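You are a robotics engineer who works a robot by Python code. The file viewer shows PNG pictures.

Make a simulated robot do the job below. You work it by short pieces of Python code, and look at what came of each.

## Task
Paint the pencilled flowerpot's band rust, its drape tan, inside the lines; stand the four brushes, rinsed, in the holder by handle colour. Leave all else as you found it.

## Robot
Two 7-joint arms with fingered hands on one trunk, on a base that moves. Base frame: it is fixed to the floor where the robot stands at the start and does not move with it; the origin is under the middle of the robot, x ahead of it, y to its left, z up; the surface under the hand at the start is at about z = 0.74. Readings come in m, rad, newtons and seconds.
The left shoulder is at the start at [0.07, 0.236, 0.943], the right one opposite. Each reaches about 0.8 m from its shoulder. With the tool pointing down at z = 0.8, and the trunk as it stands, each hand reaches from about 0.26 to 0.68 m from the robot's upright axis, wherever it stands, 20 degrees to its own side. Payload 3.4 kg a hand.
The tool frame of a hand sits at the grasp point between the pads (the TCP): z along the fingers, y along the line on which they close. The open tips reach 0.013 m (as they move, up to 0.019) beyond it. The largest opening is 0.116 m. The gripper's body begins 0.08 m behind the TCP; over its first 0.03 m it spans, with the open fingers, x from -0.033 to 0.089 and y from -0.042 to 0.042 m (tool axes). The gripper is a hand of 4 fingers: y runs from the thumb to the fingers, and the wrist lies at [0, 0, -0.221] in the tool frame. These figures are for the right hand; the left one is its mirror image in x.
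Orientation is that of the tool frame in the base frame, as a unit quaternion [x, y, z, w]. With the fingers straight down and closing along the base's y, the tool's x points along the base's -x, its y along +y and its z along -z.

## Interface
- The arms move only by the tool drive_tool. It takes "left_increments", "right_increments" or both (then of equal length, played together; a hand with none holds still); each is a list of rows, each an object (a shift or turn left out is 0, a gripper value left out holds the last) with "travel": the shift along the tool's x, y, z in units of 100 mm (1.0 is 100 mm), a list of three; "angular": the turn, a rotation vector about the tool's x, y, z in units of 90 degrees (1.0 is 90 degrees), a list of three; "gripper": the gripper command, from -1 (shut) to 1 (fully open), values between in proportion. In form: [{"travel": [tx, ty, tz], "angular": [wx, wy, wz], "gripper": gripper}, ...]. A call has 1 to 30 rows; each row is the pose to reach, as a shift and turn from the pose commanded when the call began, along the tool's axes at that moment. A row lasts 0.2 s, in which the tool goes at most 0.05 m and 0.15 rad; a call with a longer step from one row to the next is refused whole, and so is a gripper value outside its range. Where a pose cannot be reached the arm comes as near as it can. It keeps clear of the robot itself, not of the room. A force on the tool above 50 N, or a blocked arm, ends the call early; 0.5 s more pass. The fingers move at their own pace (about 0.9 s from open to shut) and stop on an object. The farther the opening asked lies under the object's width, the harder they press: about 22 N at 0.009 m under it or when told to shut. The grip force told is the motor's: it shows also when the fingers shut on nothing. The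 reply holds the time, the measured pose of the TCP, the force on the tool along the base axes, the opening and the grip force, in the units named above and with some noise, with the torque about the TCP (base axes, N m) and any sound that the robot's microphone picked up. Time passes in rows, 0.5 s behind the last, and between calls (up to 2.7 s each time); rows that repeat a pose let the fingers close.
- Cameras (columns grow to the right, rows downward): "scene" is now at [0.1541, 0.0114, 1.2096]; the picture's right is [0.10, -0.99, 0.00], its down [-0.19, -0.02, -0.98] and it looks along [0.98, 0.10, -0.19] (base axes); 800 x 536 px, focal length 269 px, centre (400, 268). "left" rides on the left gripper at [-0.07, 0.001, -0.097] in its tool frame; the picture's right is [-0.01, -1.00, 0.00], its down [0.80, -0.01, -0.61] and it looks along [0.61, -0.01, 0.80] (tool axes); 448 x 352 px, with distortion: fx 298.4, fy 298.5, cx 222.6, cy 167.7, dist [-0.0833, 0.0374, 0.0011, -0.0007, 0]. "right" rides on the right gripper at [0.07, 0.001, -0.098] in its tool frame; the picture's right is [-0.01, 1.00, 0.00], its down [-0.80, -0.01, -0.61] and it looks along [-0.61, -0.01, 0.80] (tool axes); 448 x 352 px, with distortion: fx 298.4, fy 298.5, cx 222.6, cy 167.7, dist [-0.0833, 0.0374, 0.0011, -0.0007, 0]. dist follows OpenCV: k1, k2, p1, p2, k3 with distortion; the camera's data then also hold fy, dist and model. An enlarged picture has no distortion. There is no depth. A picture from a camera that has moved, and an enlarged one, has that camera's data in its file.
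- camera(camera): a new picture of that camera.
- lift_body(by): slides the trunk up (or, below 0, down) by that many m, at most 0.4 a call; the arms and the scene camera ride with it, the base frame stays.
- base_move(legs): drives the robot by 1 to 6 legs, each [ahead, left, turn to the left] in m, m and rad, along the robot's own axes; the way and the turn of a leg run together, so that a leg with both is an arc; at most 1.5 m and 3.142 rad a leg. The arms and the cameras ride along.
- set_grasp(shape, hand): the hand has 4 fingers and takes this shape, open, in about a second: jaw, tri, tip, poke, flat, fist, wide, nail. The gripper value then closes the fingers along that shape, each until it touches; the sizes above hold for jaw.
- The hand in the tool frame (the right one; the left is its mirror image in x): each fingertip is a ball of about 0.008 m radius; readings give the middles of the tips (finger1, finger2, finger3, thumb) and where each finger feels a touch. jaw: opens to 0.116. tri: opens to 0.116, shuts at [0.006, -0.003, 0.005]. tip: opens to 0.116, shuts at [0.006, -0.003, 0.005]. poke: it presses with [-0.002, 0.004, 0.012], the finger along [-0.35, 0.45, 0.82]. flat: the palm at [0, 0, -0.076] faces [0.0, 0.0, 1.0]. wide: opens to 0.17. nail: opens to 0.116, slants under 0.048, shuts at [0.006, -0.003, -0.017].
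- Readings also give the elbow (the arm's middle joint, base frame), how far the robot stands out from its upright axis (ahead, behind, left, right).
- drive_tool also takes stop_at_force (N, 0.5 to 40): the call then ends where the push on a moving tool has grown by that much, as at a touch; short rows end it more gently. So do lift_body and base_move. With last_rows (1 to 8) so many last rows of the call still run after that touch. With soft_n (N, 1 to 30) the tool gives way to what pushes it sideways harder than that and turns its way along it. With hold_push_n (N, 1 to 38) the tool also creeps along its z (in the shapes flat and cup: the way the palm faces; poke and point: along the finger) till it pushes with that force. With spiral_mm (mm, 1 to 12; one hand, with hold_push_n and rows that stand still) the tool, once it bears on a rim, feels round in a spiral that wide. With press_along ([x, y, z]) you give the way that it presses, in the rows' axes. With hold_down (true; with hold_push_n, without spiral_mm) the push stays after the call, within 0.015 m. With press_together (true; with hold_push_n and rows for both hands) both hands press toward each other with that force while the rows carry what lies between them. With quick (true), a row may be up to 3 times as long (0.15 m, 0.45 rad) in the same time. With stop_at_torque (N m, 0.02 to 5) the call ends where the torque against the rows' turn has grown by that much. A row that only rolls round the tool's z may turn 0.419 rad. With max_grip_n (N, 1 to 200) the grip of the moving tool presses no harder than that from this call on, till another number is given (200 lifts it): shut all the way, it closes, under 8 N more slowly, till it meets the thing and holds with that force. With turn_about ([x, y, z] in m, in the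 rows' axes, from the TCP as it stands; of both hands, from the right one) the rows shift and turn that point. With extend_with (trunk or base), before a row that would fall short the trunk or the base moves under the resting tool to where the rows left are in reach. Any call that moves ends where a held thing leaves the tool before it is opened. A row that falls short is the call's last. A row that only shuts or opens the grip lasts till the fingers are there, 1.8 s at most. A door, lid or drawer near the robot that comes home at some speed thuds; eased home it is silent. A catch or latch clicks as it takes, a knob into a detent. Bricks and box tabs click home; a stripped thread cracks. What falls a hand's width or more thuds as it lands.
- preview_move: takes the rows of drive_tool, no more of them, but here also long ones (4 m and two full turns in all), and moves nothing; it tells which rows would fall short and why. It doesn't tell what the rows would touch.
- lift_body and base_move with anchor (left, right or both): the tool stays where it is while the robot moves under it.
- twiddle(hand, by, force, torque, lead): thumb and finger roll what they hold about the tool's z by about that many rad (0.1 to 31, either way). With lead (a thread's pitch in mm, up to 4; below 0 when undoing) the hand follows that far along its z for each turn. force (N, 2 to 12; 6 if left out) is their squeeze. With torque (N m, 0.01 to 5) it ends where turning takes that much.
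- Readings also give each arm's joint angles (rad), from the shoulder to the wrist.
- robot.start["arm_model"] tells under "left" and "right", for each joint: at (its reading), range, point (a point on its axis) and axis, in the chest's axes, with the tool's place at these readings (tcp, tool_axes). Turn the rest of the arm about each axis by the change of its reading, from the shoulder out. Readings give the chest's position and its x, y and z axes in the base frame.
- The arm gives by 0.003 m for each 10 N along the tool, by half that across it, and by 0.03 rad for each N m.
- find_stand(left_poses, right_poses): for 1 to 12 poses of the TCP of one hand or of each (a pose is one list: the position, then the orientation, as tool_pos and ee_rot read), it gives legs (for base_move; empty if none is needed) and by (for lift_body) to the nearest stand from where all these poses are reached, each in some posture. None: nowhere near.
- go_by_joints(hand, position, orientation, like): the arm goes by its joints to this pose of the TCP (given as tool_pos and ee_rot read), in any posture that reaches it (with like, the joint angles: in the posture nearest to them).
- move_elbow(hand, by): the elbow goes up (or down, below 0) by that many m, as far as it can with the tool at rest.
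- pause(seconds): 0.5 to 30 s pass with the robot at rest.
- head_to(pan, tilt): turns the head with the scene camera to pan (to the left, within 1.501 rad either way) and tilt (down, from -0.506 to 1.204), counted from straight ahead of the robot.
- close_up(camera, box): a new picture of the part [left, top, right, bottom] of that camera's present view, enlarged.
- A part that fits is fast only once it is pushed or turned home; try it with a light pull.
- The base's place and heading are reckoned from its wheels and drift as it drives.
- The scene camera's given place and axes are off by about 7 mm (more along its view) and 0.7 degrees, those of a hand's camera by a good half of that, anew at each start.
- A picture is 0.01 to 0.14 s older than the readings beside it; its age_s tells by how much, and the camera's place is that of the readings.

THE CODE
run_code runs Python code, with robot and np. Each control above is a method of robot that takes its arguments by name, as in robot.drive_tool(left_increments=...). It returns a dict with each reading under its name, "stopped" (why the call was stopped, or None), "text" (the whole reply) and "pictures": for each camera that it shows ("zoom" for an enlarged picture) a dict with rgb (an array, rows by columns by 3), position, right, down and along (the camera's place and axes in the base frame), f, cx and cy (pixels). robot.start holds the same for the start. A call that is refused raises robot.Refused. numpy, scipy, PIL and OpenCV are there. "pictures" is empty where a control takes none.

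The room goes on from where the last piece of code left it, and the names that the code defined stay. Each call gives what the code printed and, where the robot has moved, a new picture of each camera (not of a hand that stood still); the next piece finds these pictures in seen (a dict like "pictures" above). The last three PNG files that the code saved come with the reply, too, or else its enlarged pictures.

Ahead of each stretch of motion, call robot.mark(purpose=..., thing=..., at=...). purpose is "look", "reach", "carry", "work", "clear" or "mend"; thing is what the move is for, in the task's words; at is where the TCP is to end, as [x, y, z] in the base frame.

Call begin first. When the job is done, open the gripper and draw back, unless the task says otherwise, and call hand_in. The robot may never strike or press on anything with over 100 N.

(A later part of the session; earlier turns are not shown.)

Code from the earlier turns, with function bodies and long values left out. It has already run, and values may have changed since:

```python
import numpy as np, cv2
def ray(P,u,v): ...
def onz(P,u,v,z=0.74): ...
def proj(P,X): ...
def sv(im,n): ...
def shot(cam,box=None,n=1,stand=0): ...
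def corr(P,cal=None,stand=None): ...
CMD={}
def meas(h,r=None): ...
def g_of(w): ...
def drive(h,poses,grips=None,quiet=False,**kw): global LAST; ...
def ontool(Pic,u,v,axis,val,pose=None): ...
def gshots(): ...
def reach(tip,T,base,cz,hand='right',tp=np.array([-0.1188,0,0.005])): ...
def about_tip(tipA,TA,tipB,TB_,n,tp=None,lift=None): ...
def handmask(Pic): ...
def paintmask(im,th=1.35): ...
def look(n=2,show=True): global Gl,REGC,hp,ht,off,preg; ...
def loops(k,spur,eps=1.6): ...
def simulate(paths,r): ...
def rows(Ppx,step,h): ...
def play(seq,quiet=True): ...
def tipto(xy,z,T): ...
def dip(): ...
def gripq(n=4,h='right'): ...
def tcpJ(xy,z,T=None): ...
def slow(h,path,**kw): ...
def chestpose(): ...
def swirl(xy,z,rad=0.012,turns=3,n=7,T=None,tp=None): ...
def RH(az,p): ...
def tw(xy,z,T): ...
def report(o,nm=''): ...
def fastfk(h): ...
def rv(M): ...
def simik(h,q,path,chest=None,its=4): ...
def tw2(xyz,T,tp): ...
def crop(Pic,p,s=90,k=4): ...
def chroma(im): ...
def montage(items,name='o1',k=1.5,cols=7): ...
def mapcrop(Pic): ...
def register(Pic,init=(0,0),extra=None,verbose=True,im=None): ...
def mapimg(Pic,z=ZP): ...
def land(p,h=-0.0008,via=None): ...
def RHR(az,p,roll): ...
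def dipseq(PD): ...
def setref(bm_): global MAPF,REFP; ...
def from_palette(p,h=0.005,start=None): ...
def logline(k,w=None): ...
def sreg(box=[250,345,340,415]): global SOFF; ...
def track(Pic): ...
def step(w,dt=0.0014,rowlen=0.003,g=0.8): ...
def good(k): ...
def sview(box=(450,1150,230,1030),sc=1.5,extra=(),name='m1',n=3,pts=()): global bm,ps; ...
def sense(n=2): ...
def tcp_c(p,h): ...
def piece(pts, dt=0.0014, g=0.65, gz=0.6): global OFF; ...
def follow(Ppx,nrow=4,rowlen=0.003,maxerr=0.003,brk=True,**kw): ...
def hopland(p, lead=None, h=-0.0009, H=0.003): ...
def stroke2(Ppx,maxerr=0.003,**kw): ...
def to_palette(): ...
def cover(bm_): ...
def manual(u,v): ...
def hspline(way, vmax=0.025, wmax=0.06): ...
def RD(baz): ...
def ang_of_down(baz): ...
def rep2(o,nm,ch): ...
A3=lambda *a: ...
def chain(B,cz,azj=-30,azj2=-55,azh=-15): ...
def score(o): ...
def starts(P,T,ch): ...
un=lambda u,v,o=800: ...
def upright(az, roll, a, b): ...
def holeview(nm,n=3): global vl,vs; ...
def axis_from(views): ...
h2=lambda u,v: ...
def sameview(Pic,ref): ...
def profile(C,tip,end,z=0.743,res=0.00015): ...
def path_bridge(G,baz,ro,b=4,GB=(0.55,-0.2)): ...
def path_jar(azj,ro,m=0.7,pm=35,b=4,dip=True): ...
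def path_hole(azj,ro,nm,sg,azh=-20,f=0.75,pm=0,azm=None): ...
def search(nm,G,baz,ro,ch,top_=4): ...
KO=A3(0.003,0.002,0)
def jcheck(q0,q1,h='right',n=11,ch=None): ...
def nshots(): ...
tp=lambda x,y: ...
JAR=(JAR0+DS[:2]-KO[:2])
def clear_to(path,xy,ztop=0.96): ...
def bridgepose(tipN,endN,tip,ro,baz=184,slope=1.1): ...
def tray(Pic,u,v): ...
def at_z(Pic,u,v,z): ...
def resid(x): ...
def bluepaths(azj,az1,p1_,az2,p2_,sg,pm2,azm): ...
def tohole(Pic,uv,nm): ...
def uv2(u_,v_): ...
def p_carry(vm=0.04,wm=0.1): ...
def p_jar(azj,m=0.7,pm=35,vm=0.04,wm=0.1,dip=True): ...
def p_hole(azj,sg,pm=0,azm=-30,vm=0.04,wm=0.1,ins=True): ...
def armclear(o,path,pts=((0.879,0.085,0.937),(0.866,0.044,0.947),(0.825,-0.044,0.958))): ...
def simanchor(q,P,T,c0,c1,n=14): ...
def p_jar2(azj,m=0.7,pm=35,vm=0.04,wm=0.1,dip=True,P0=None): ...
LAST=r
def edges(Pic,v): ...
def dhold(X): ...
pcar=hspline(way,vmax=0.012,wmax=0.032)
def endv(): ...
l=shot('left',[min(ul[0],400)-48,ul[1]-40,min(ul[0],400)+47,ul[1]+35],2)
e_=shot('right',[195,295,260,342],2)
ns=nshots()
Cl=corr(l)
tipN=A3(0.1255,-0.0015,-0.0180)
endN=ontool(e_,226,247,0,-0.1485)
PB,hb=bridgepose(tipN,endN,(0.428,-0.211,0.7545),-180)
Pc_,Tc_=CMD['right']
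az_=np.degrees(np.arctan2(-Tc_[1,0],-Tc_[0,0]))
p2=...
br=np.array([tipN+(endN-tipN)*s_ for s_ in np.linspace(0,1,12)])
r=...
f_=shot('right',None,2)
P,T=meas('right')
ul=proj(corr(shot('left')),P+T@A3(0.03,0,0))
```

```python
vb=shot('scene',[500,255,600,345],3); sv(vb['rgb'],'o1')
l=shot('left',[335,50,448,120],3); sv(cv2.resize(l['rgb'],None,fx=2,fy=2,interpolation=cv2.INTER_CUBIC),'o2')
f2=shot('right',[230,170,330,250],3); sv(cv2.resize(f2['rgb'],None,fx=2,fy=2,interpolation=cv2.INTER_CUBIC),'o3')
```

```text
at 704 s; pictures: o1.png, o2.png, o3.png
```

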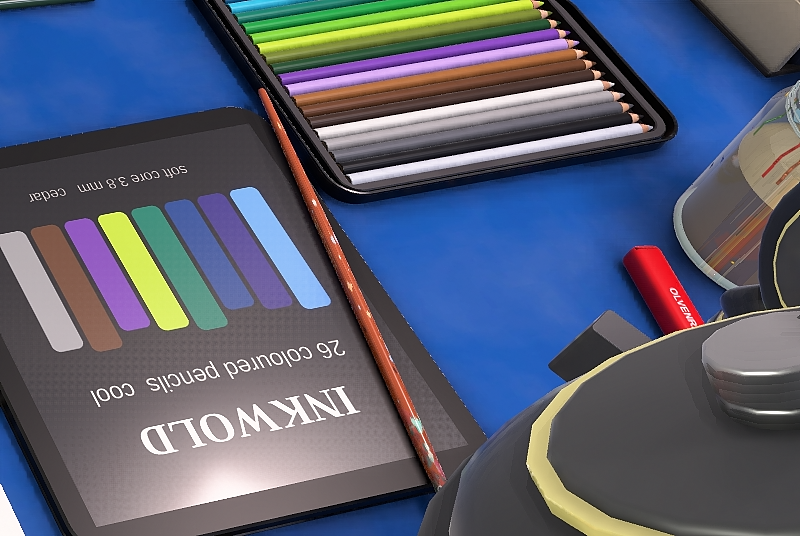

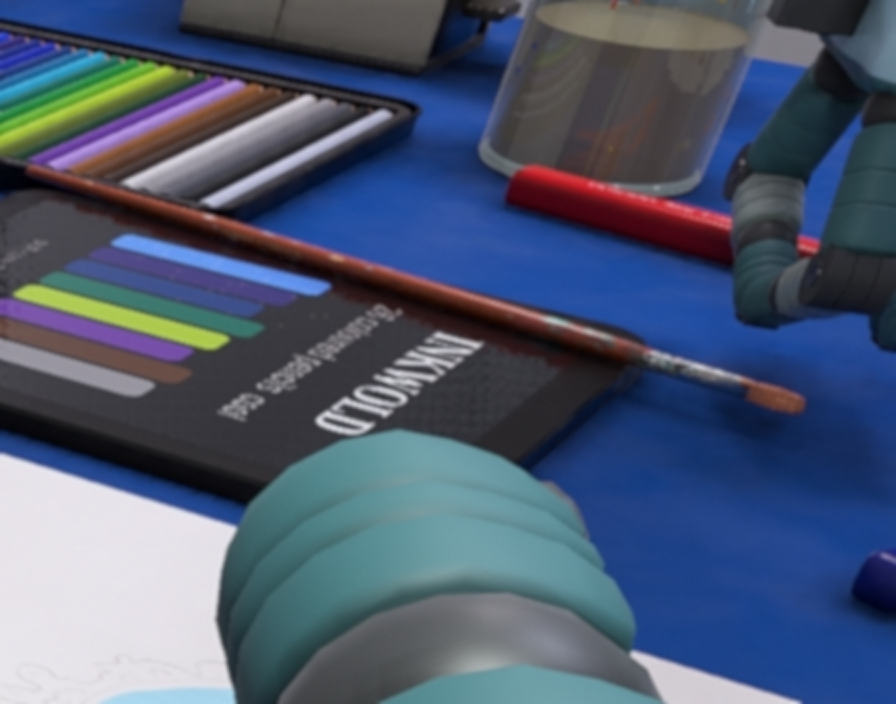

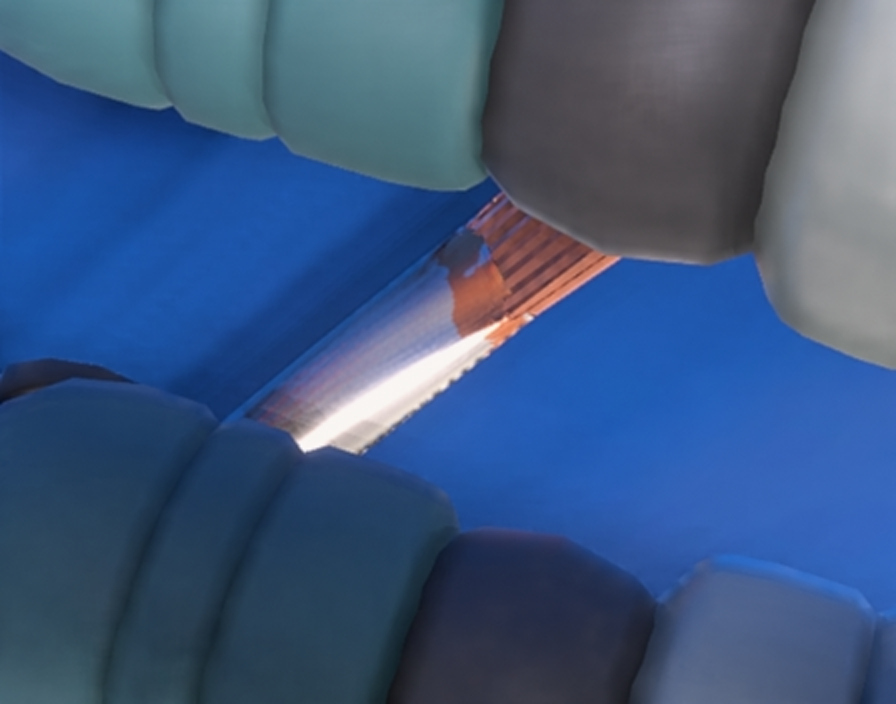

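```python
Cb=corr(vb); Cb['position']=Cb['position']-KO
e1=onz(Cb,262,90,0.750); m1=onz(Cb,440,485,0.7513); d1=(m1-e1)/np.linalg.norm(m1-e1); t1=e1+d1*0.2746; print('end',e1,'m',m1,'tip',t1,'az',np.degrees(np.arctan2(d1[1],d1[0])))
n1=np.cross(A3(0,0,1),d1)
for nm,uv in (('edge',(330,212)),('edge',(400,313)),('edge',(484,434)),('print edge',(365,300)),('print corner',(466,442)),('near edge',(400,492)),('near edge',(100,536))):
    X=onz(Cb,*uv,0.748); print(nm,X.round(4),'from tip %.3f off %.4f'%((t1-X)@d1,(X-t1)@n1))
Cr=corr(f2); print('ferrule by hand cam',onz(Cr,470/2,290/2,0.7513),onz(Cr,310/2,420/2,0.7513), t1-d1*0.017)
Cf=corr(f_); print(onz(Cf,135,325,0.7513),[(onz(Cf,*uv,0.7513)-t1)@n1 for uv in ((132,324),(200,271),(275,211))])
print(LAST['right_joint angles'])
```

```text
end [ 0.7882481  -0.31841069  0.75      ] m [ 0.5967094  -0.19505637  0.7513    ] tip [ 0.55738621 -0.16973154  0.75156689] az 147.21774616653428
edge [ 0.7178 -0.2827  0.748 ] from tip 0.196 off 0.0081
edge [ 0.6615 -0.2602  0.748 ] from tip 0.137 off 0.0196
edge [ 0.6009 -0.236   0.748 ] from tip 0.072 off 0.0321
print edge [ 0.6754 -0.2527  0.748 ] from tip 0.144 off 0.0058
print corner [ 0.603  -0.2257  0.748 ] from tip 0.069 off 0.0224
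near edge [ 0.6047 -0.1804  0.748 ] from tip 0.046 off -0.0167
near edge [ 0.6646 -0.0564  0.748 ] from tip 0.029 off -0.1533
ferrule by hand cam [ 0.57574886 -0.17748906  0.7513    ] [ 0.58635648 -0.18417255  0.7513    ] [ 0.57167846 -0.178936    0.75146989]
[ 0.71562074 -0.26303982  0.7513    ] [np.float64(-0.004605335584561687), np.float64(-0.004334818618732187), np.float64(-0.003912789876356077)]
[0.737, 2.009, -1.957, 1.768, 2.023, -0.365, -2.281]
at 704 s; pictures: none, as the robot has not moved
```

```python
G2=(t1-n1*0.0043-d1*0.121); a2=(np.degrees(np.arctan2(-d1[1],-d1[0])),90,-180); print(G2,a2)
robot.mark(purpose='mend',thing='brown brush lying on the tin',at=[G2[0],G2[1],0.742])
Pc_,Tc_=CMD['right']
p3=hspline([(Pc_,hb),(A3(0.59,-0.21,0.772),(-8,88,-180)),(A3(G2[0],G2[1],0.768),a2)],vmax=0.025,wmax=0.09)
r=drive('right',p3,grips=[-1,-1]+[g_of(0.015)]*(len(p3)-2))
ns=nshots(); sv(np.vstack([x['rgb'] for x in ns]),'o1')
```

```text
[ 0.66144159 -0.23163056  0.75087646] (np.float64(-32.78225383346573), 90, -180)
t 706.1 stop None pos [ 0.6616 -0.2339  0.7667] F [-0.3, 0.4, -0.7] M [-0.02, 0.04, 0.0] w 0.0149 gf 0.1 q [0.59, 1.819, -1.538, 1.553, 1.934, -0.67, -1.438] elb [0.4923, -0.1272, 1.2213]
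   err mm [ 0.2 -2.3 -1.3] mrad [ 3.8 -1.1 -1.8]
at 706 s; pictures: scene, right, left, o1.png
```

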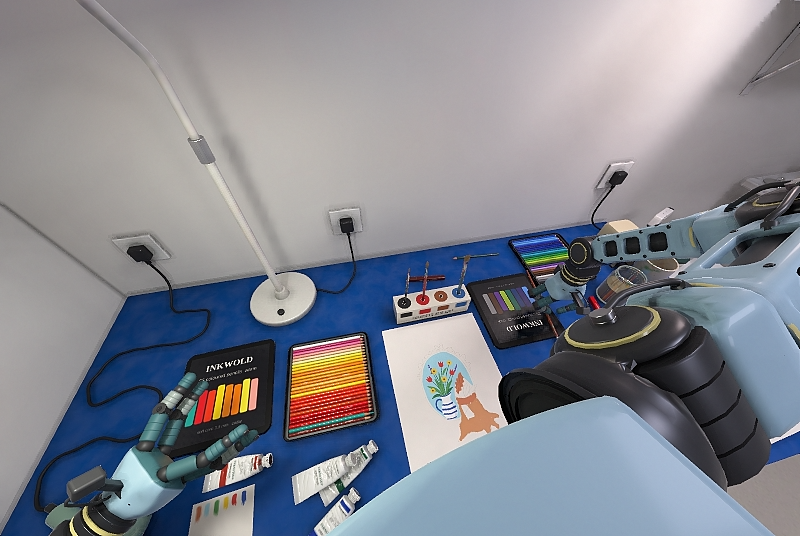

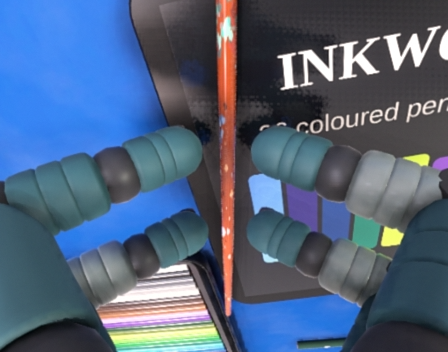

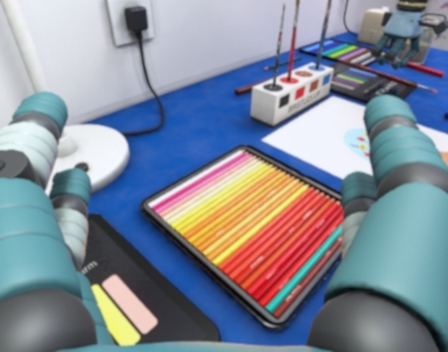

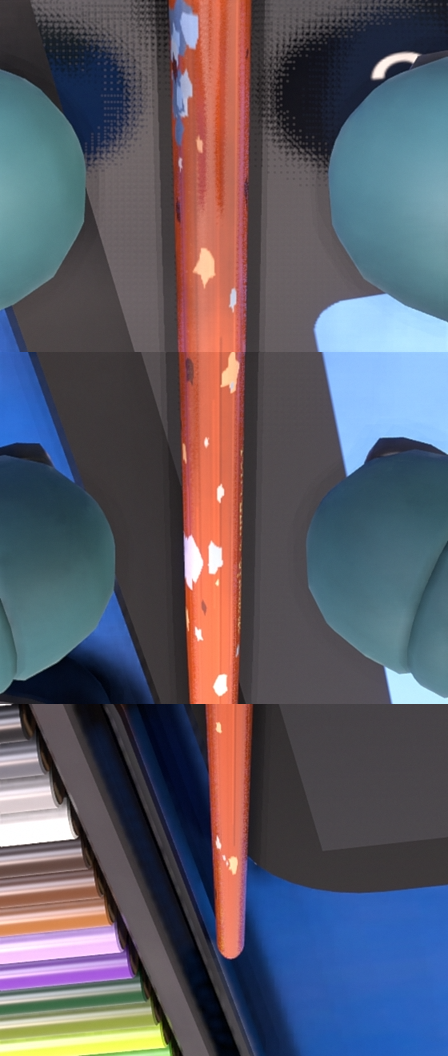

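```python
P,T=meas('right'); zt=P[2]-0.7513
pts=[]
for k,v,a,b in ((0,20,169,251),(0,200,175,249),(0,330,179,247),(1,60,182,245),(1,290,189,240),(2,20,206,250),(2,200,216,246)):
    A=ontool(ns[k],a,v,2,zt); Bq=ontool(ns[k],b,v,2,zt); pts.append((A+Bq)/2); print(k,v,((A+Bq)/2*1000).round(1),'dia %.1f'%(np.linalg.norm(A-Bq)*1000))
pts=np.array(pts); cf=np.polyfit(pts[:,0],pts[:,1],1); print(cf)
print('end',ontool(ns[2],231,253,2,zt+0.001))
for k,(a,b),v in ((0,(86,329),190),(1,(115,307),210)): print('tips mid',(ontool(ns[k],(a+b)/2,v,2,-0.017)*1000).round(1))
for k,uv in ((0,(8,320)),(1,(35,5)),(1,(78,125)),(1,(150,330))): print('edge',(ontool(ns[k],*uv,2,zt+0.004)*1000).round(1))
```

```text
0 20 [12.7  0.2 15.4] dia 6.7
0 200 [-5.2  0.4 15.4] dia 6.6
0 330 [-20.3   0.5  15.4] dia 6.5
1 60 [-33.9   0.6  15.4] dia 6.4
1 290 [-70.8   0.9  15.4] dia 5.9
2 20 [-96.8   0.8  15.4] dia 5.2
2 200 [-138.4    1.4   15.4] dia 4.0
[-0.00688626  0.00033397]
end [-0.1550201   0.00145003  0.0164    ]
tips mid [ 18.2  -0.5 -17. ]
tips mid [-18.5  -0.2 -17. ]
edge [-22.2 -19.5  19.4]
edge [-29.8 -17.4  19.4]
edge [-47.3 -14.   19.4]
edge [-83.8  -7.   19.4]
at 706 s; pictures: none, as the robot has not moved
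```

```python
Pc_,Tc_=CMD['right']; sh=Tc_[:,1]*0.0006
path=[(A3(*(Pc_+sh*f_)[:2],z),Tc_) for f_,z in ((0.6,0.763),(1,0.756),(1,0.750),(1,0.7465),(1,0.7448))]
r=drive('right',path)
Pc_,Tc_=CMD['right']
r=drive('right',[(Pc_,Tc_)]*8,grips=[g_of(0.015)]*5+[-1]*3,hold_push_n=3,max_grip_n=4.5); gripq(); print(r['right_fingertips'])
Pc_,Tc_=CMD['right']
zs=np.cumsum([0.0004]*6+[0.0007,0.001,0.0015,0.002,0.0025,0.002])
r=drive('right',[(Pc_+[0,0,z],Tc_) for z in zs]); gripq(); print(r['right_fingertips'],r.get('right_touch'),endv())
e_=shot('right',[195,305,260,352],1); ns=nshots(); sv(np.vstack([e_['rgb'],ns[0]['rgb'],ns[1]['rgb']]),'o1')
l=shot('left',[335,40,448,110],2); sv(cv2.resize(l['rgb'],None,fx=2,fy=2,interpolation=cv2.INTER_CUBIC),'o2')
```

```text
t 707.5 stop None pos [ 0.6608 -0.2328  0.7429] F [0.2, -0.7, -0.6] M [-0.03, 0.01, -0.01] w 0.0149 gf 0.0 q [0.574, 1.754, -1.567, 1.503, 1.943, -0.623, -1.447] elb [0.504, -0.1281, 1.2039]
   err mm [-1.  -1.7 -1.9] mrad [ 3.8 -1.1  0.2]
t 709.9 stop None pos [ 0.6628 -0.2325  0.7394] F [1.0, -0.4, 3.5] M [0.04, -0.01, -0.01] w 0.0009 gf 4.3 q [0.572, 1.74, -1.573, 1.487, 1.948, -0.616, -1.45] elb [0.5045, -0.1298, 1.2027]
   err mm [ 1.  -1.4 -5.4] mrad [ 3.3 -3.   0.2]
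w 0.0009 z offsets mm [np.float64(3.2), np.float64(4.5), np.float64(4.4), np.float64(4.6)] tips y [ 7.5  6.9 -6.5 -7.9]
[[0.02, 0.0075, -0.0186], [-0.0193, 0.0069, -0.0183], [-0.0187, -0.0065, -0.0178], [0.0181, -0.0079, -0.0183]]
t 712.8 stop None pos [ 0.6631 -0.2333  0.7497] F [-0.4, -0.5, 0.4] M [0.02, 0.01, 0.04] w 0.0 gf 4.7 q [0.576, 1.773, -1.555, 1.518, 1.937, -0.637, -1.442] elb [0.4999, -0.1261, 1.2096]
   err mm [ 0.3 -0.8 -1.8] mrad [0.6 1.9 0. ]
w 0.0 z offsets mm [np.float64(7.2), np.float64(7.6), np.float64(6.5), np.float64(7.6)] tips y [ 6.6  6.9 -6.5 -7.2]
[[0.0188, 0.0066, -0.0179], [-0.0193, 0.0069, -0.0183], [-0.0187, -0.0065, -0.0178], [0.0188, -0.0072, -0.0183]] [[0.0188, 0.0026, -0.0107], [-0.0176, 0.0034, -0.0107], [-0.0185, -0.0018, -0.0113], [0.0197, -0.0032, -0.0107]] (np.int64(351), 97)
at 713 s; pictures: scene, right, o1.png, o2.png
```

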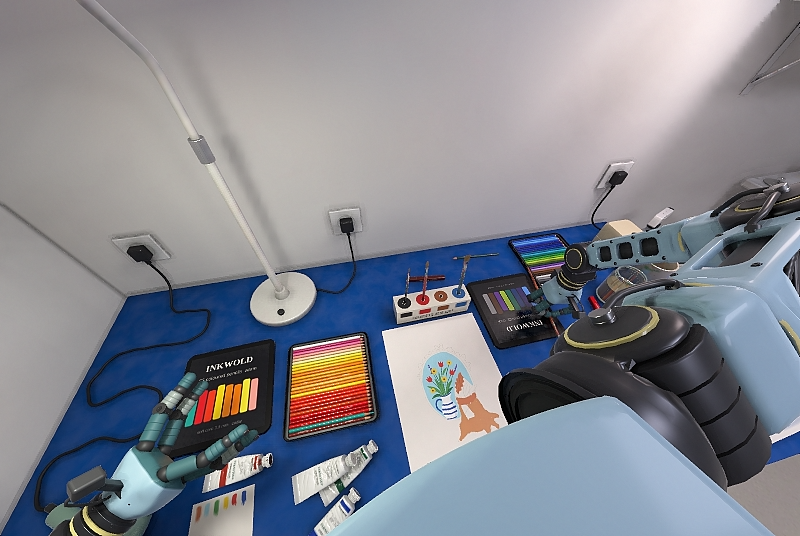

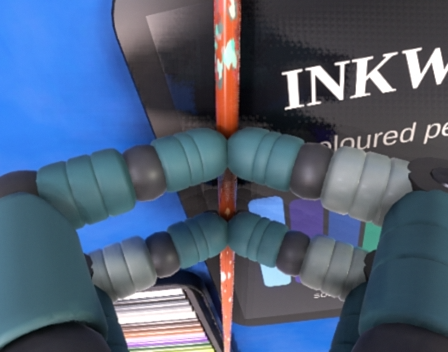

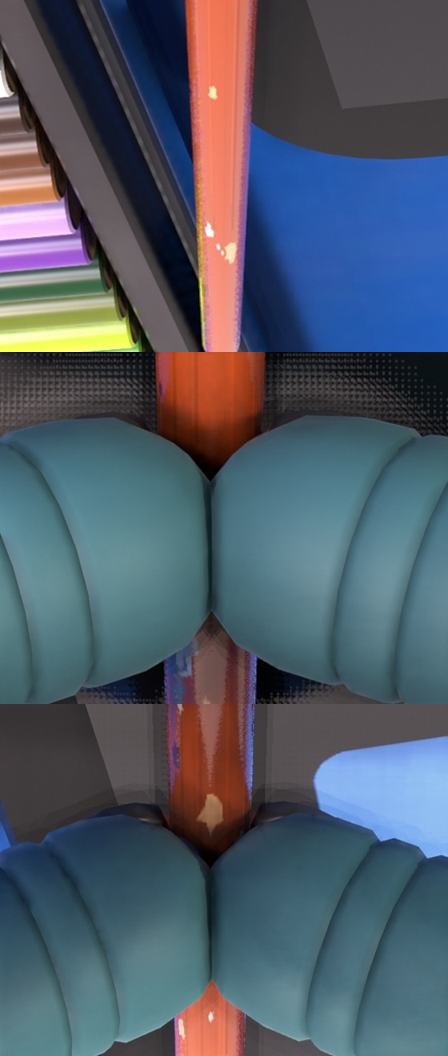

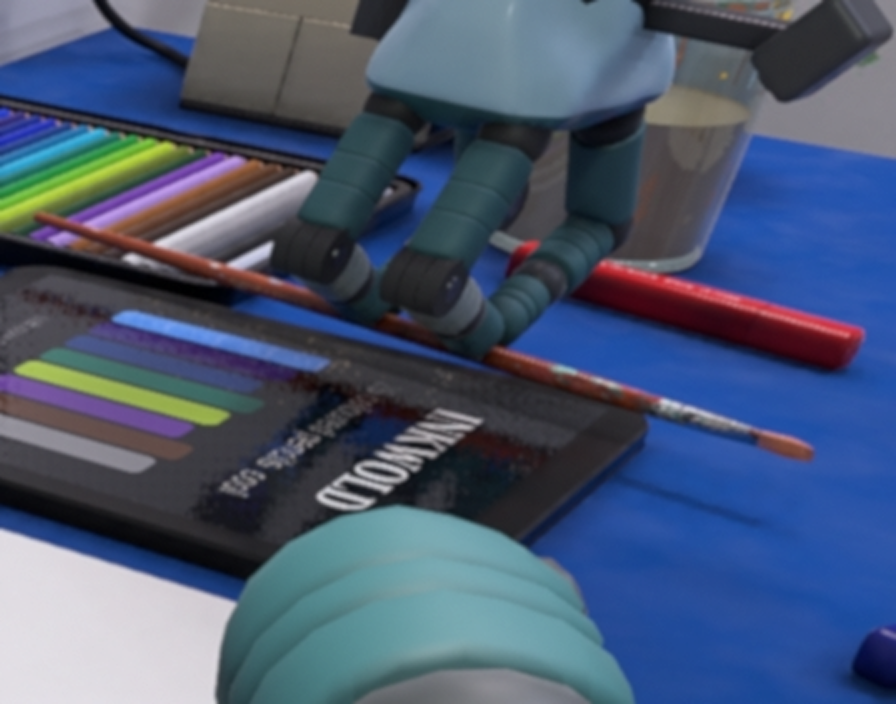

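```python
tipN=A3(0.1196,-0.0005,-0.0113); endN=A3(-0.155,0.0,-0.0125)
PB,hb=bridgepose(tipN,endN,(0.431,-0.211,0.7545),-180); print(PB,hb)
robot.mark(purpose='carry',thing='brown brush across the palette rim and the tin',at=PB.tolist())
Pc_,Tc_=CMD['right']; bias=A3(0,0.0015,0.0015)
p4=hspline([(Pc_,a2),(A3(0.60,-0.213,0.7528),(-12,90.3,-180)),(PB+bias+[0.003,0,0.007],hb),(PB+bias+[0,0,0.001],hb)],vmax=0.012,wmax=0.036); print(len(p4))
r=slow('right',p4); gripq()
f_=shot('right',None,2); sv(cv2.resize(f_['rgb'],None,fx=2,fy=2,interpolation=cv2.INTER_CUBIC),'o1')
l=shot('left',[372,55,448,115],2); sv(cv2.resize(l['rgb'],None,fx=2,fy=2,interpolation=cv2.INTER_CUBIC),'o2')
```

```text
[ 0.54999086 -0.20239592  0.74038459] (np.float64(3.8956559907496753), np.float64(91.35038236902244), -180)
23
t 717.7 stop None pos [ 0.5481 -0.2017  0.7411] F [0.5, 0.0, 1.2] M [0.03, -0.04, 0.01] w 0.0 gf 4.6 q [0.586, 1.948, -1.854, 1.758, 1.936, -0.367, -2.142] elb [0.466, -0.1199, 1.2454]
   err mm [-1.9 -0.8 -1.8] mrad [2.8 0.5 2. ]
w 0.0 z offsets mm [np.float64(6.3), np.float64(7.6), np.float64(6.9), np.float64(7.6)] tips y [ 6.6  6.9 -6.5 -7.2]
at 718 s; pictures: scene, right, left, o1.png, o2.png
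```

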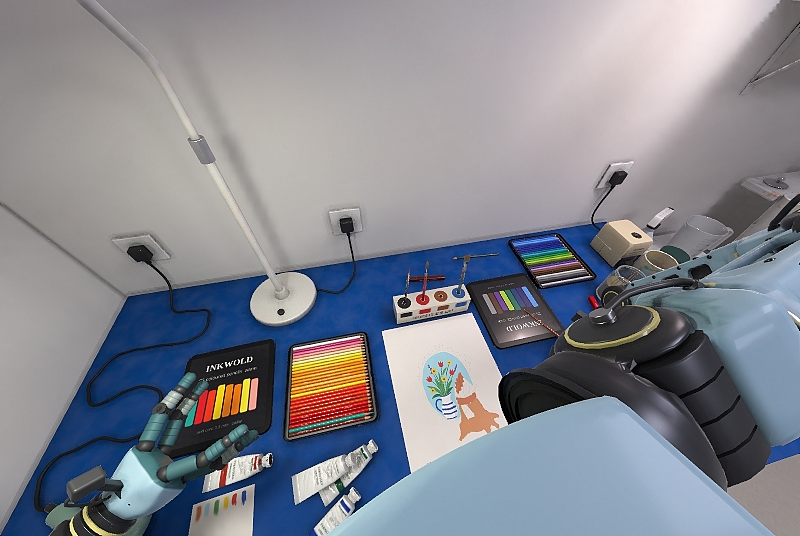

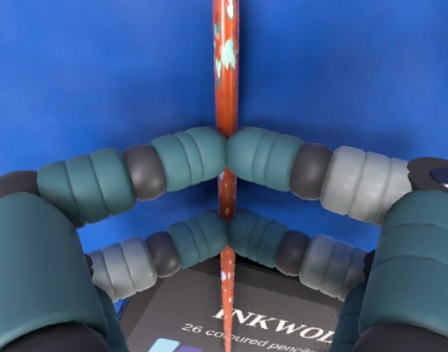

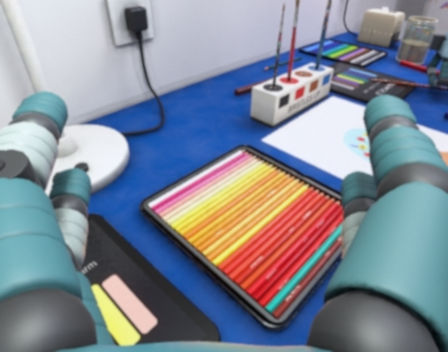

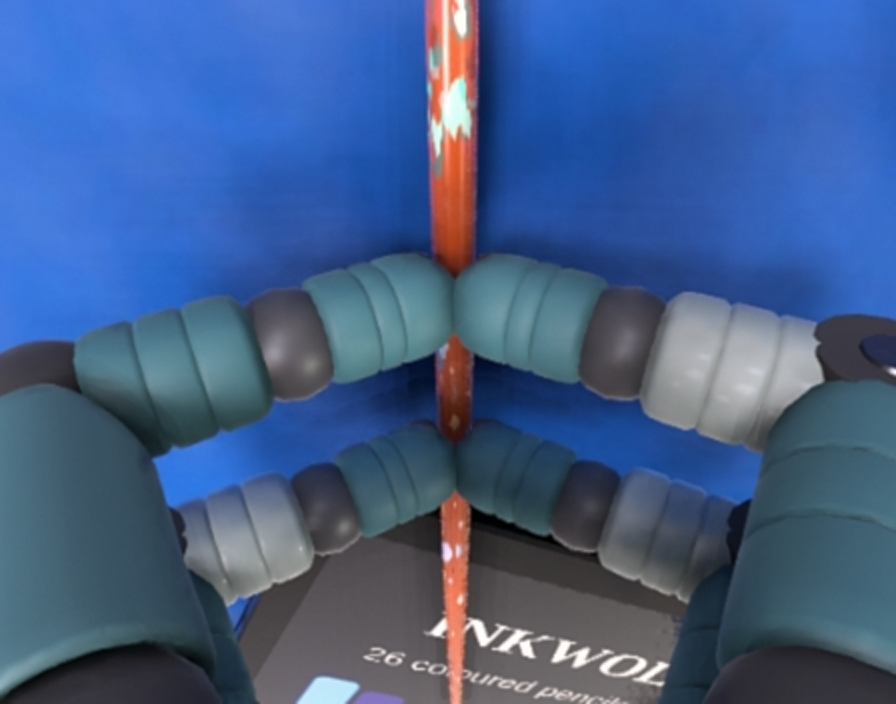

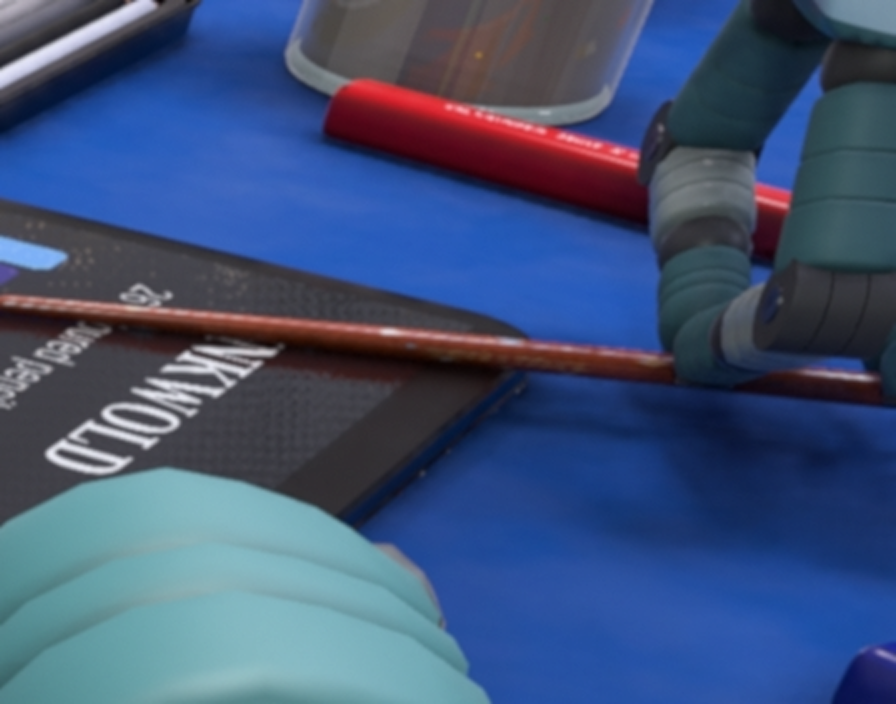

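```python
Pc_,Tc_=CMD['right']
robot.mark(purpose='reach',thing='brown brush, firm grip for rinsing',at=[Pc_[0],Pc_[1],0.757])
r=drive('right',[(Pc_,Tc_)]*3+[(Pc_+[0,0,z],Tc_) for z in (0.003,0.01,0.02,0.028,0.03)],grips=g_of(0.02))
f_=shot('right',None,1); sv(cv2.resize(f_['rgb'],None,fx=2,fy=2,interpolation=cv2.INTER_CUBIC),'o1')
r=robot.set_grasp(shape='jaw',hand='right'); LAST=r
gs=[shot('right',[185,5,275,75]),shot('right',[185,130,275,200]),shot('right',[187,262,267,325])]; sv(np.vstack([x['rgb'] for x in gs]),'o2')
l=shot('left',[372,55,448,115],2); sv(cv2.resize(l['rgb'],None,fx=2,fy=2,interpolation=cv2.INTER_CUBIC),'o3')
```

```text
t 720.5 stop None pos [ 0.5479 -0.2017  0.773 ] F [-0.4, 0.2, 0.0] M [0.0, 0.02, 0.0] w 0.02 gf 0.1 q [0.586, 2.047, -1.803, 1.831, 1.927, -0.428, -2.147] elb [0.4538, -0.1116, 1.2704]
   err mm [-2.1 -0.8  0.1] mrad [-1.2  0.4  2.1]
at 721 s; pictures: scene, right, o1.png, o2.png, o3.png
```

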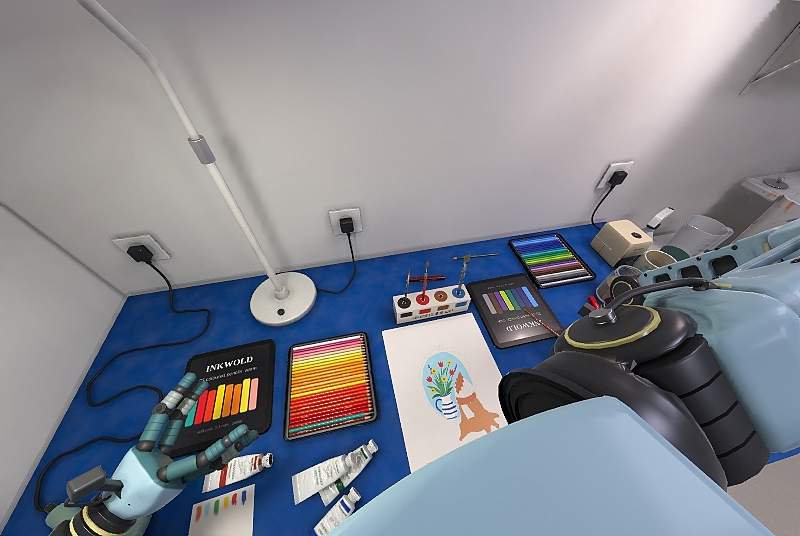

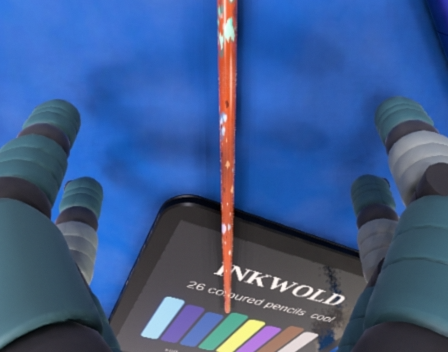

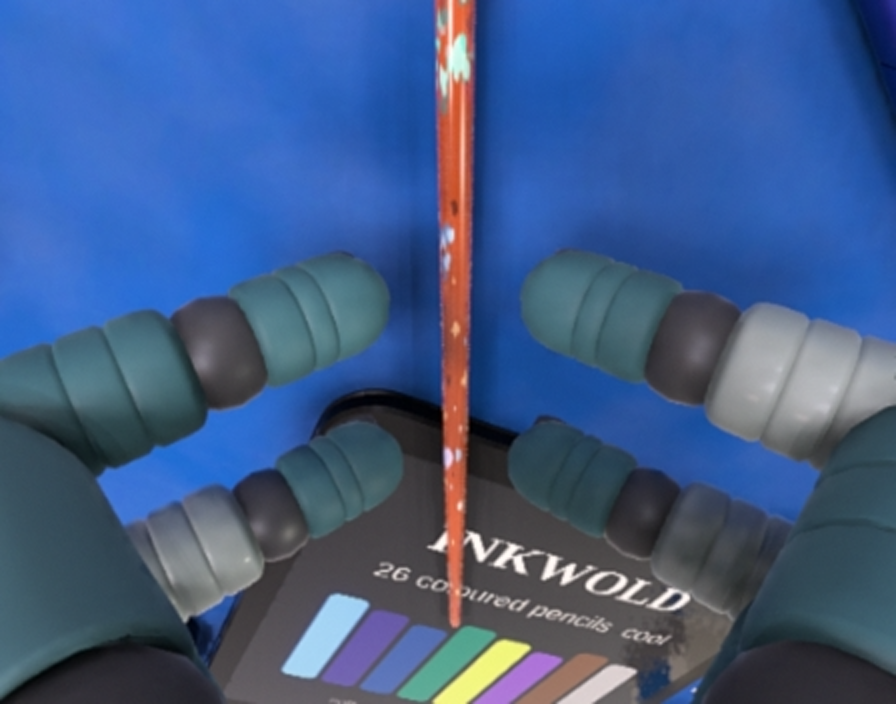

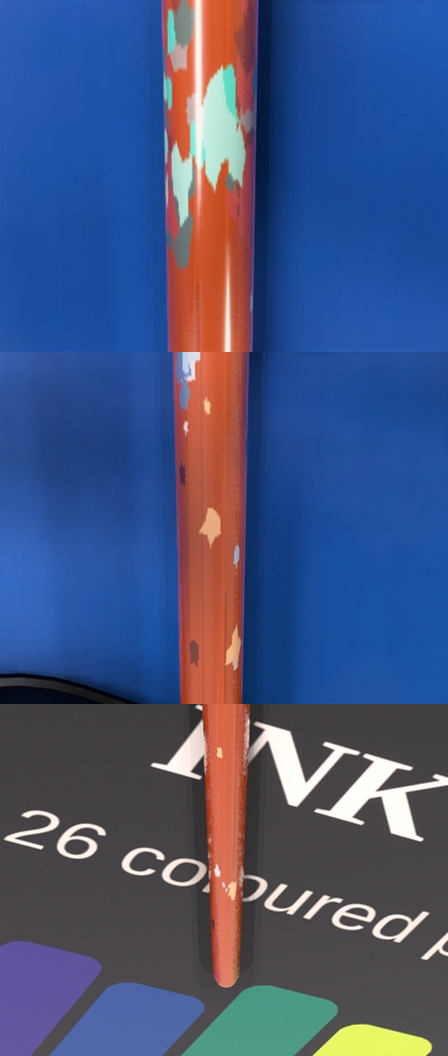

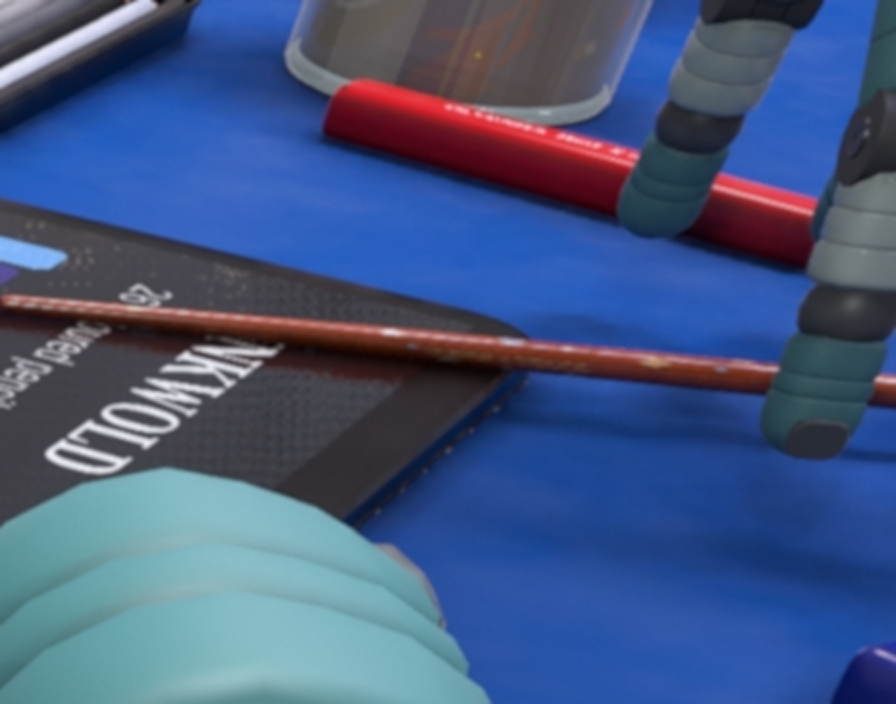

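```python
P,T=meas('right'); zt=P[2]-0.7525
pts=[]
for k,v,a,b in ((0,20,162,258),(0,330,168,253),(1,60,175,247),(1,200,178,245),(1,330,181,243),(2,20,203,249),(2,220,212,242)):
    try: a2_,b2_=edges(gs[k],v)
    except: a2_,b2_=a,b
    A=ontool(gs[k],a,v,2,zt); Bq=ontool(gs[k],b,v,2,zt); pts.append((A+Bq)/2); print(k,v,(a2_,b2_),((A+Bq)/2*1000).round(1),'dia %.2f'%(np.linalg.norm(A-Bq)*1000))
pts=np.array(pts); cf=np.polyfit(pts[:,0],pts[:,1],1); print(cf)
print('end',ontool(gs[2],226,281,2,zt-0.001))
f1=shot('right')
for uv in ((170,202),(190,195),(215,202),(250,214)): print('tin',(ontool(f1,*uv,2,zt+0.006)*1000).round(1))
print(LAST['right_fingertips'])
```

```text
0 20 (np.float64(161.5), np.float64(256.5)) [52.   0.5 20.9] dia 6.76
0 330 (np.float64(167.5), np.float64(251.5)) [30.   0.6 20.9] dia 6.78
1 60 (np.float64(173.5), np.float64(246.5)) [-2.4  0.6 20.9] dia 6.50
1 200 (np.float64(177.5), np.float64(244.5)) [-18.4   0.7  20.9] dia 6.49
1 330 (np.float64(179.5), np.float64(242.5)) [-35.4   0.7  20.9] dia 6.44
2 20 (np.float64(196.5), np.float64(276.5)) [-96.4   0.8  20.9] dia 5.48
2 220 (np.float64(139.5), np.float64(309.5)) [-142.5    1.    20.9] dia 4.10
[-0.00237945  0.00060908]
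end [-0.1573145   0.00085512  0.0199    ]
tin [-45.1 -31.   26.9]
tin [-40.  -19.5  26.9]
tin [-45.4  -6.1  26.9]
tin [-55.1  13.7  26.9]
[[0.0191, 0.0654, 0.0047], [-0.0189, 0.0646, 0.0043], [-0.0192, -0.065, 0.0048], [0.0186, -0.0625, 0.0049]]
at 721 s; pictures: none, as the robot has not moved
```

```python
Pc_,Tc_=CMD['right']; bias=Pc_-P; print(bias)
hg=(hb[0],91.0,-180); TG=RHR(*hg); tgt=P+T[:,0]*(-0.005)+T[:,1]*0.0009; tgt[2]=0.7524+0.0048; tgt=tgt+[bias[0],bias[1],0.0014]
path=[(Pc_+(tgt-Pc_)*f_,TG) for f_ in (0.03,0.1,0.25,0.5,0.8,1,1)]
r=drive('right',path,grips=g_of(0.015)); print(r['right_fingertips'])
l=shot('left',[372,55,448,115],2); sv(cv2.resize(l['rgb'],None,fx=2,fy=2,interpolation=cv2.INTER_CUBIC),'o2')
gs=gshots(); sv(np.vstack([x['rgb'] for x in gs]),'o1')
```

```text
[ 0.00239086  0.00080408 -0.00051541]
t 723.4 stop None pos [ 0.5533 -0.199   0.7579] F [0.3, 0.6, -0.4] M [-0.03, 0.0, 0.0] w 0.0142 gf 0.1 q [0.574, 1.997, -1.803, 1.805, 1.904, -0.407, -2.107] elb [0.4623, -0.1163, 1.2565]
   err mm [-1.6  0.6 -0.7] mrad [0.4 6.6 2. ]
[[0.0192, 0.016, 0.0044], [-0.0183, 0.0164, 0.0049], [-0.0192, -0.0153, 0.0052], [0.0192, -0.0151, 0.0053]]
at 723 s; pictures: scene, right, o2.png, o1.png
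```

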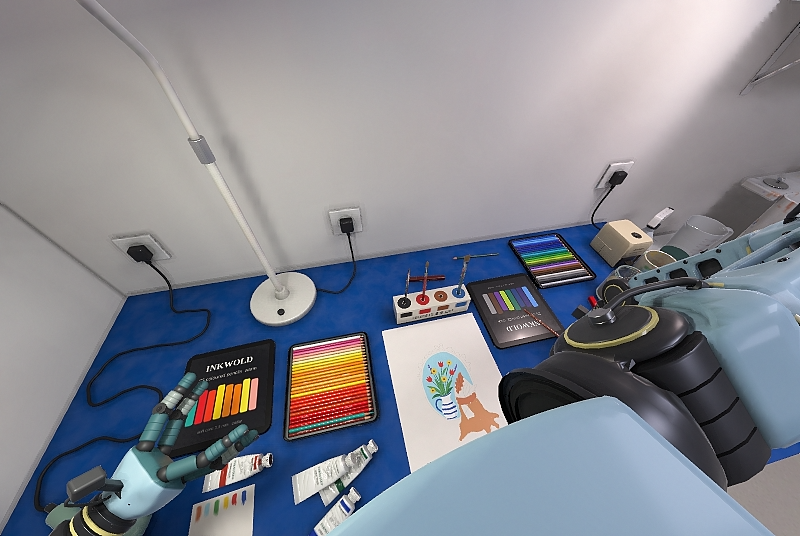

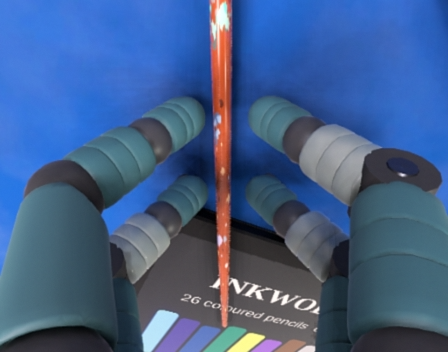

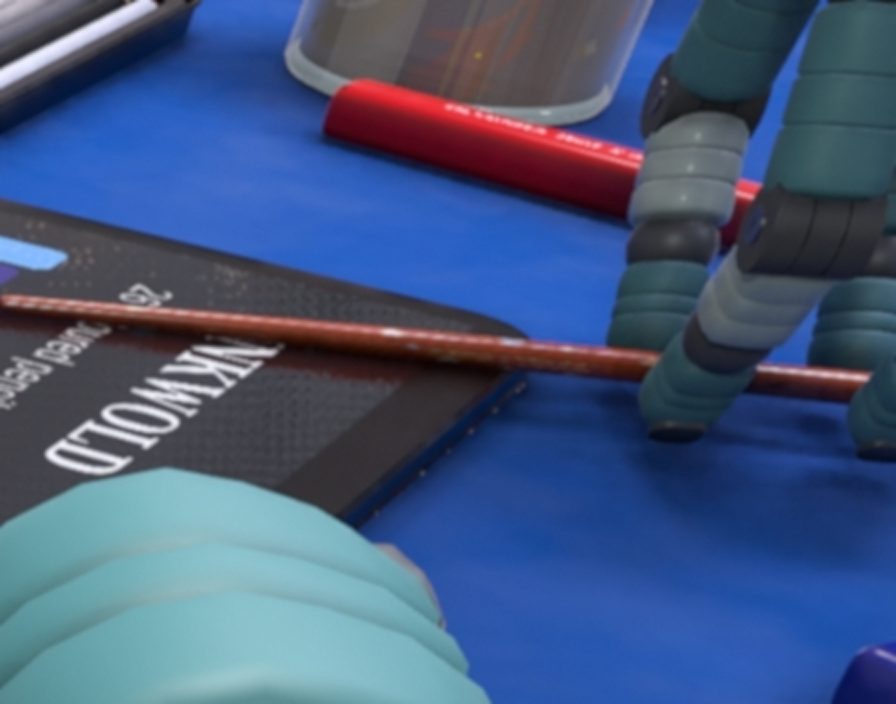

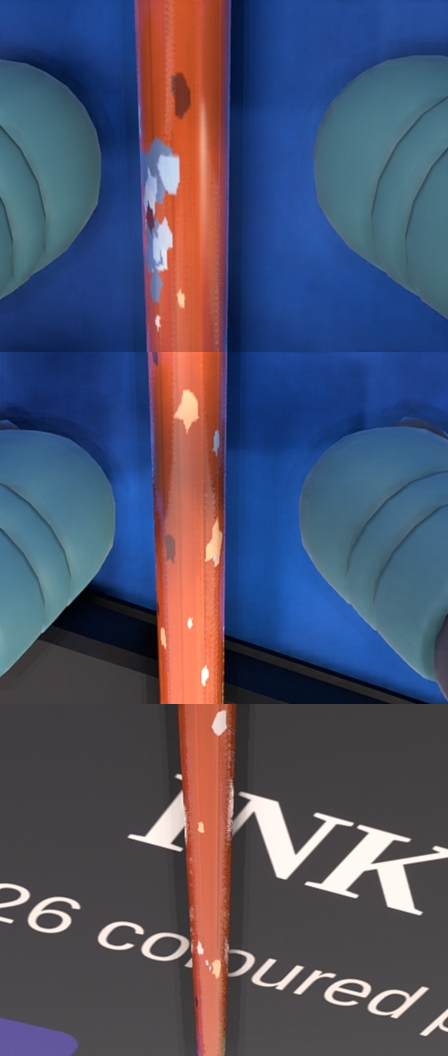

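```python
for k,v in ((0,160),(1,165)):
    a,b=edges(gs[k],v) ; 
    row=gs[k]['rgb'][v-2:v+3].astype(float).mean(0); print(row[a.astype(int)-4:a.astype(int)+5].round().tolist(),row[b.astype(int)-4:b.astype(int)+6].round().tolist())
    A=ontool(gs[k],a,v,2,0.005); Bq=ontool(gs[k],b,v,2,0.005); print(k,v,(a,b),((A+Bq)/2*1000).round(1),'dia %.2f'%(np.linalg.norm(A-Bq)*1000))
for k,(a,b),v in ((0,(101,314),160),(1,(115,300),160)): A=ontool(gs[k],a,v,2,0.005);Bq=ontool(gs[k],b,v,2,0.005); print('tips',((A+Bq)/2*1000).round(1),np.linalg.norm(A-Bq))
e_=shot('right',[195,300,260,347],1); sv(e_['rgb'],'o1')
```

```text
[[196.0, 213.0, 237.0], [198.0, 214.0, 237.0], [196.0, 212.0, 234.0], [196.0, 210.0, 234.0], [197.0, 209.0, 232.0], [210.0, 211.0, 231.0], [219.0, 192.0, 203.0], [201.0, 133.0, 128.0], [195.0, 93.0, 69.0]] [[136.0, 64.0, 75.0], [129.0, 63.0, 80.0], [122.0, 64.0, 88.0], [113.0, 65.0, 98.0], [101.0, 66.0, 111.0], [97.0, 76.0, 130.0], [86.0, 78.0, 134.0], [40.0, 46.0, 97.0], [16.0, 31.0, 77.0], [15.0, 35.0, 80.0]]
0 160 (np.float64(176.5), np.float64(226.5)) [17.9 -0.3  5. ] dia 3.74
[[35.0, 90.0, 178.0], [34.0, 90.0, 177.0], [36.0, 89.0, 176.0], [48.0, 88.0, 168.0], [68.0, 78.0, 138.0], [82.0, 54.0, 85.0], [103.0, 49.0, 54.0], [109.0, 46.0, 38.0], [111.0, 47.0, 40.0]] [[135.0, 55.0, 30.0], [131.0, 56.0, 37.0], [116.0, 50.0, 44.0], [113.0, 58.0, 72.0], [116.0, 79.0, 114.0], [76.0, 65.0, 114.0], [32.0, 47.0, 103.0], [23.0, 53.0, 111.0], [20.0, 56.0, 115.0], [19.0, 55.0, 114.0]]
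1 165 (np.float64(153.5), np.float64(224.5)) [-20.2  -1.5   5. ] dia 6.40
tips [17.9  0.2  5. ] 0.015913857141555462
tips [-19.6   0.2   5. ] 0.016642817560842998
at 723 s; pictures: o1.png
```

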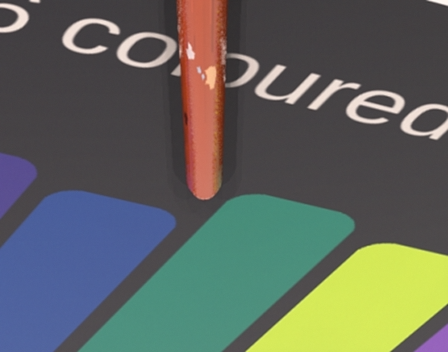

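```python
Pc_,Tc_=CMD['right']; tgt=Pc_+Tc_[:,1]*(-0.0019)+[0,0,-0.0009]
r=drive('right',[(tgt,Tc_)]*7,grips=[g_of(0.015)]*2+[-1]*5,max_grip_n=3.5); gripq(); print(r.get('right_touch'))
gs=gshots(); sv(np.vstack([x['rgb'] for x in gs[:2]]),'o1')
```

```text
t 725.5 stop None pos [ 0.5533 -0.2024  0.7585] F [0.0, 0.2, 0.5] M [-0.02, 0.0, -0.02] w 0.0027 gf 3.6 q [0.583, 1.995, -1.81, 1.794, 1.916, -0.408, -2.122] elb [0.4616, -0.1154, 1.2564]
   err mm [-1.7 -0.9  0.8] mrad [0.4 6.6 2. ]
w 0.0027 z offsets mm [np.float64(1.3), np.float64(0.2), np.float64(2.0), np.float64(0.5)] tips y [ 10.4   9.8 -10.3  -8.9]
[[0.019, 0.0038, 0.0047], [-0.0175, 0.0026, 0.0047], [-0.0186, -0.0025, 0.0056], [0.0177, -0.0026, 0.0045]]
at 726 s; pictures: scene, right, o1.png
```

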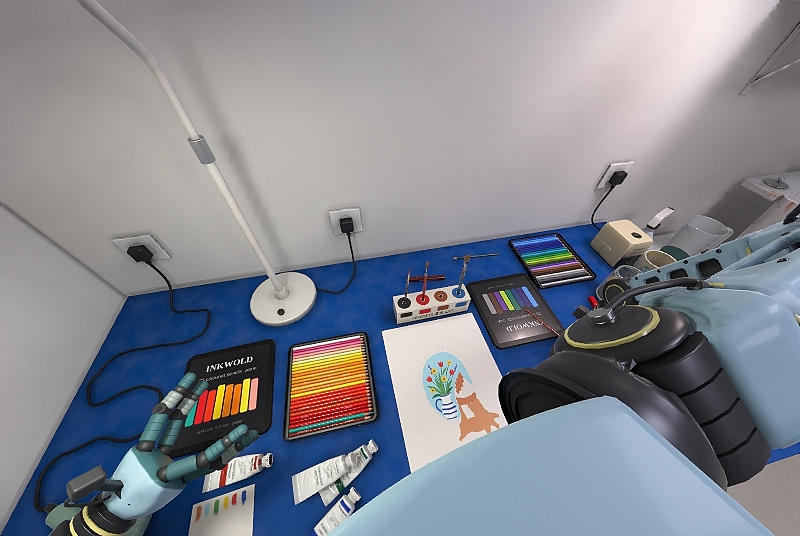

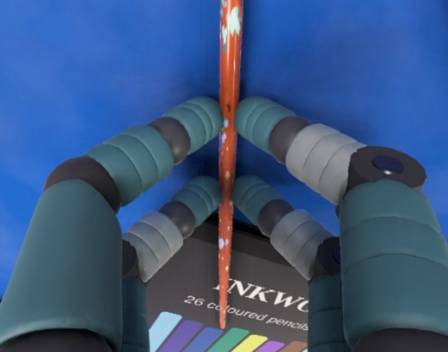

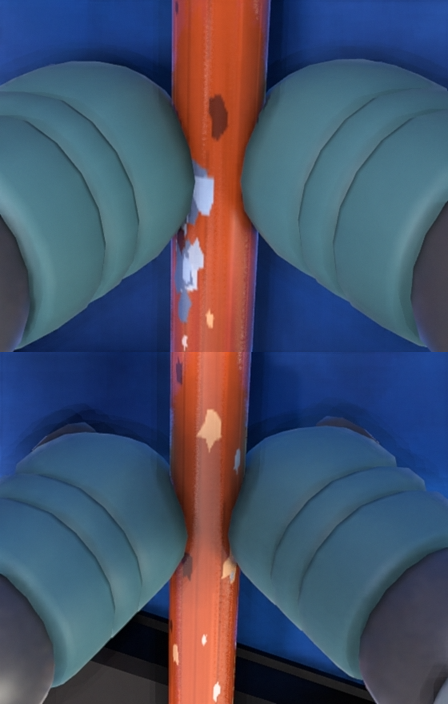

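```python
Pc_,Tc_=CMD['right']
robot.mark(purpose='carry',thing='brown brush to the water jar',at=[float(JAR[0]),float(JAR[1]),0.985])
zs=np.cumsum([0.001,0.002,0.003,0.005,0.007,0.008,0.007,0.005,0.002])
r=drive('right',[(Pc_+[0,0,z],Tc_) for z in zs]); gripq(); print(r.get('right_touch'),endv())
gs=gshots(); e_=shot('right',[195,300,260,347],1); sv(np.vstack([x['rgb'] for x in gs[:2]]+[e_['rgb']]),'o1')
```

```text
t 727.8 stop None pos [ 0.5534 -0.2005  0.7978] F [0.7, 0.7, -0.5] M [0.0, 0.0, 0.02] w 0.0026 gf 4.2 q [0.59, 2.128, -1.745, 1.888, 1.923, -0.494, -2.142] elb [0.4446, -0.1019, 1.285]
   err mm [-1.6  1.   0.1] mrad [-1.6  6.5  2.1]
w 0.0026 z offsets mm [np.float64(2.2), np.float64(0.1), np.float64(0.1), np.float64(-0.1)] tips y [ 10.4   9.8 -10.1  -9.7]
[[0.0191, 0.0044, 0.0056], [-0.0181, 0.0034, 0.0046], [-0.0185, -0.0038, 0.0056], [0.0176, -0.0036, 0.0048]] (np.int64(328), 74)
at 728 s; pictures: scene, right, o1.png
```

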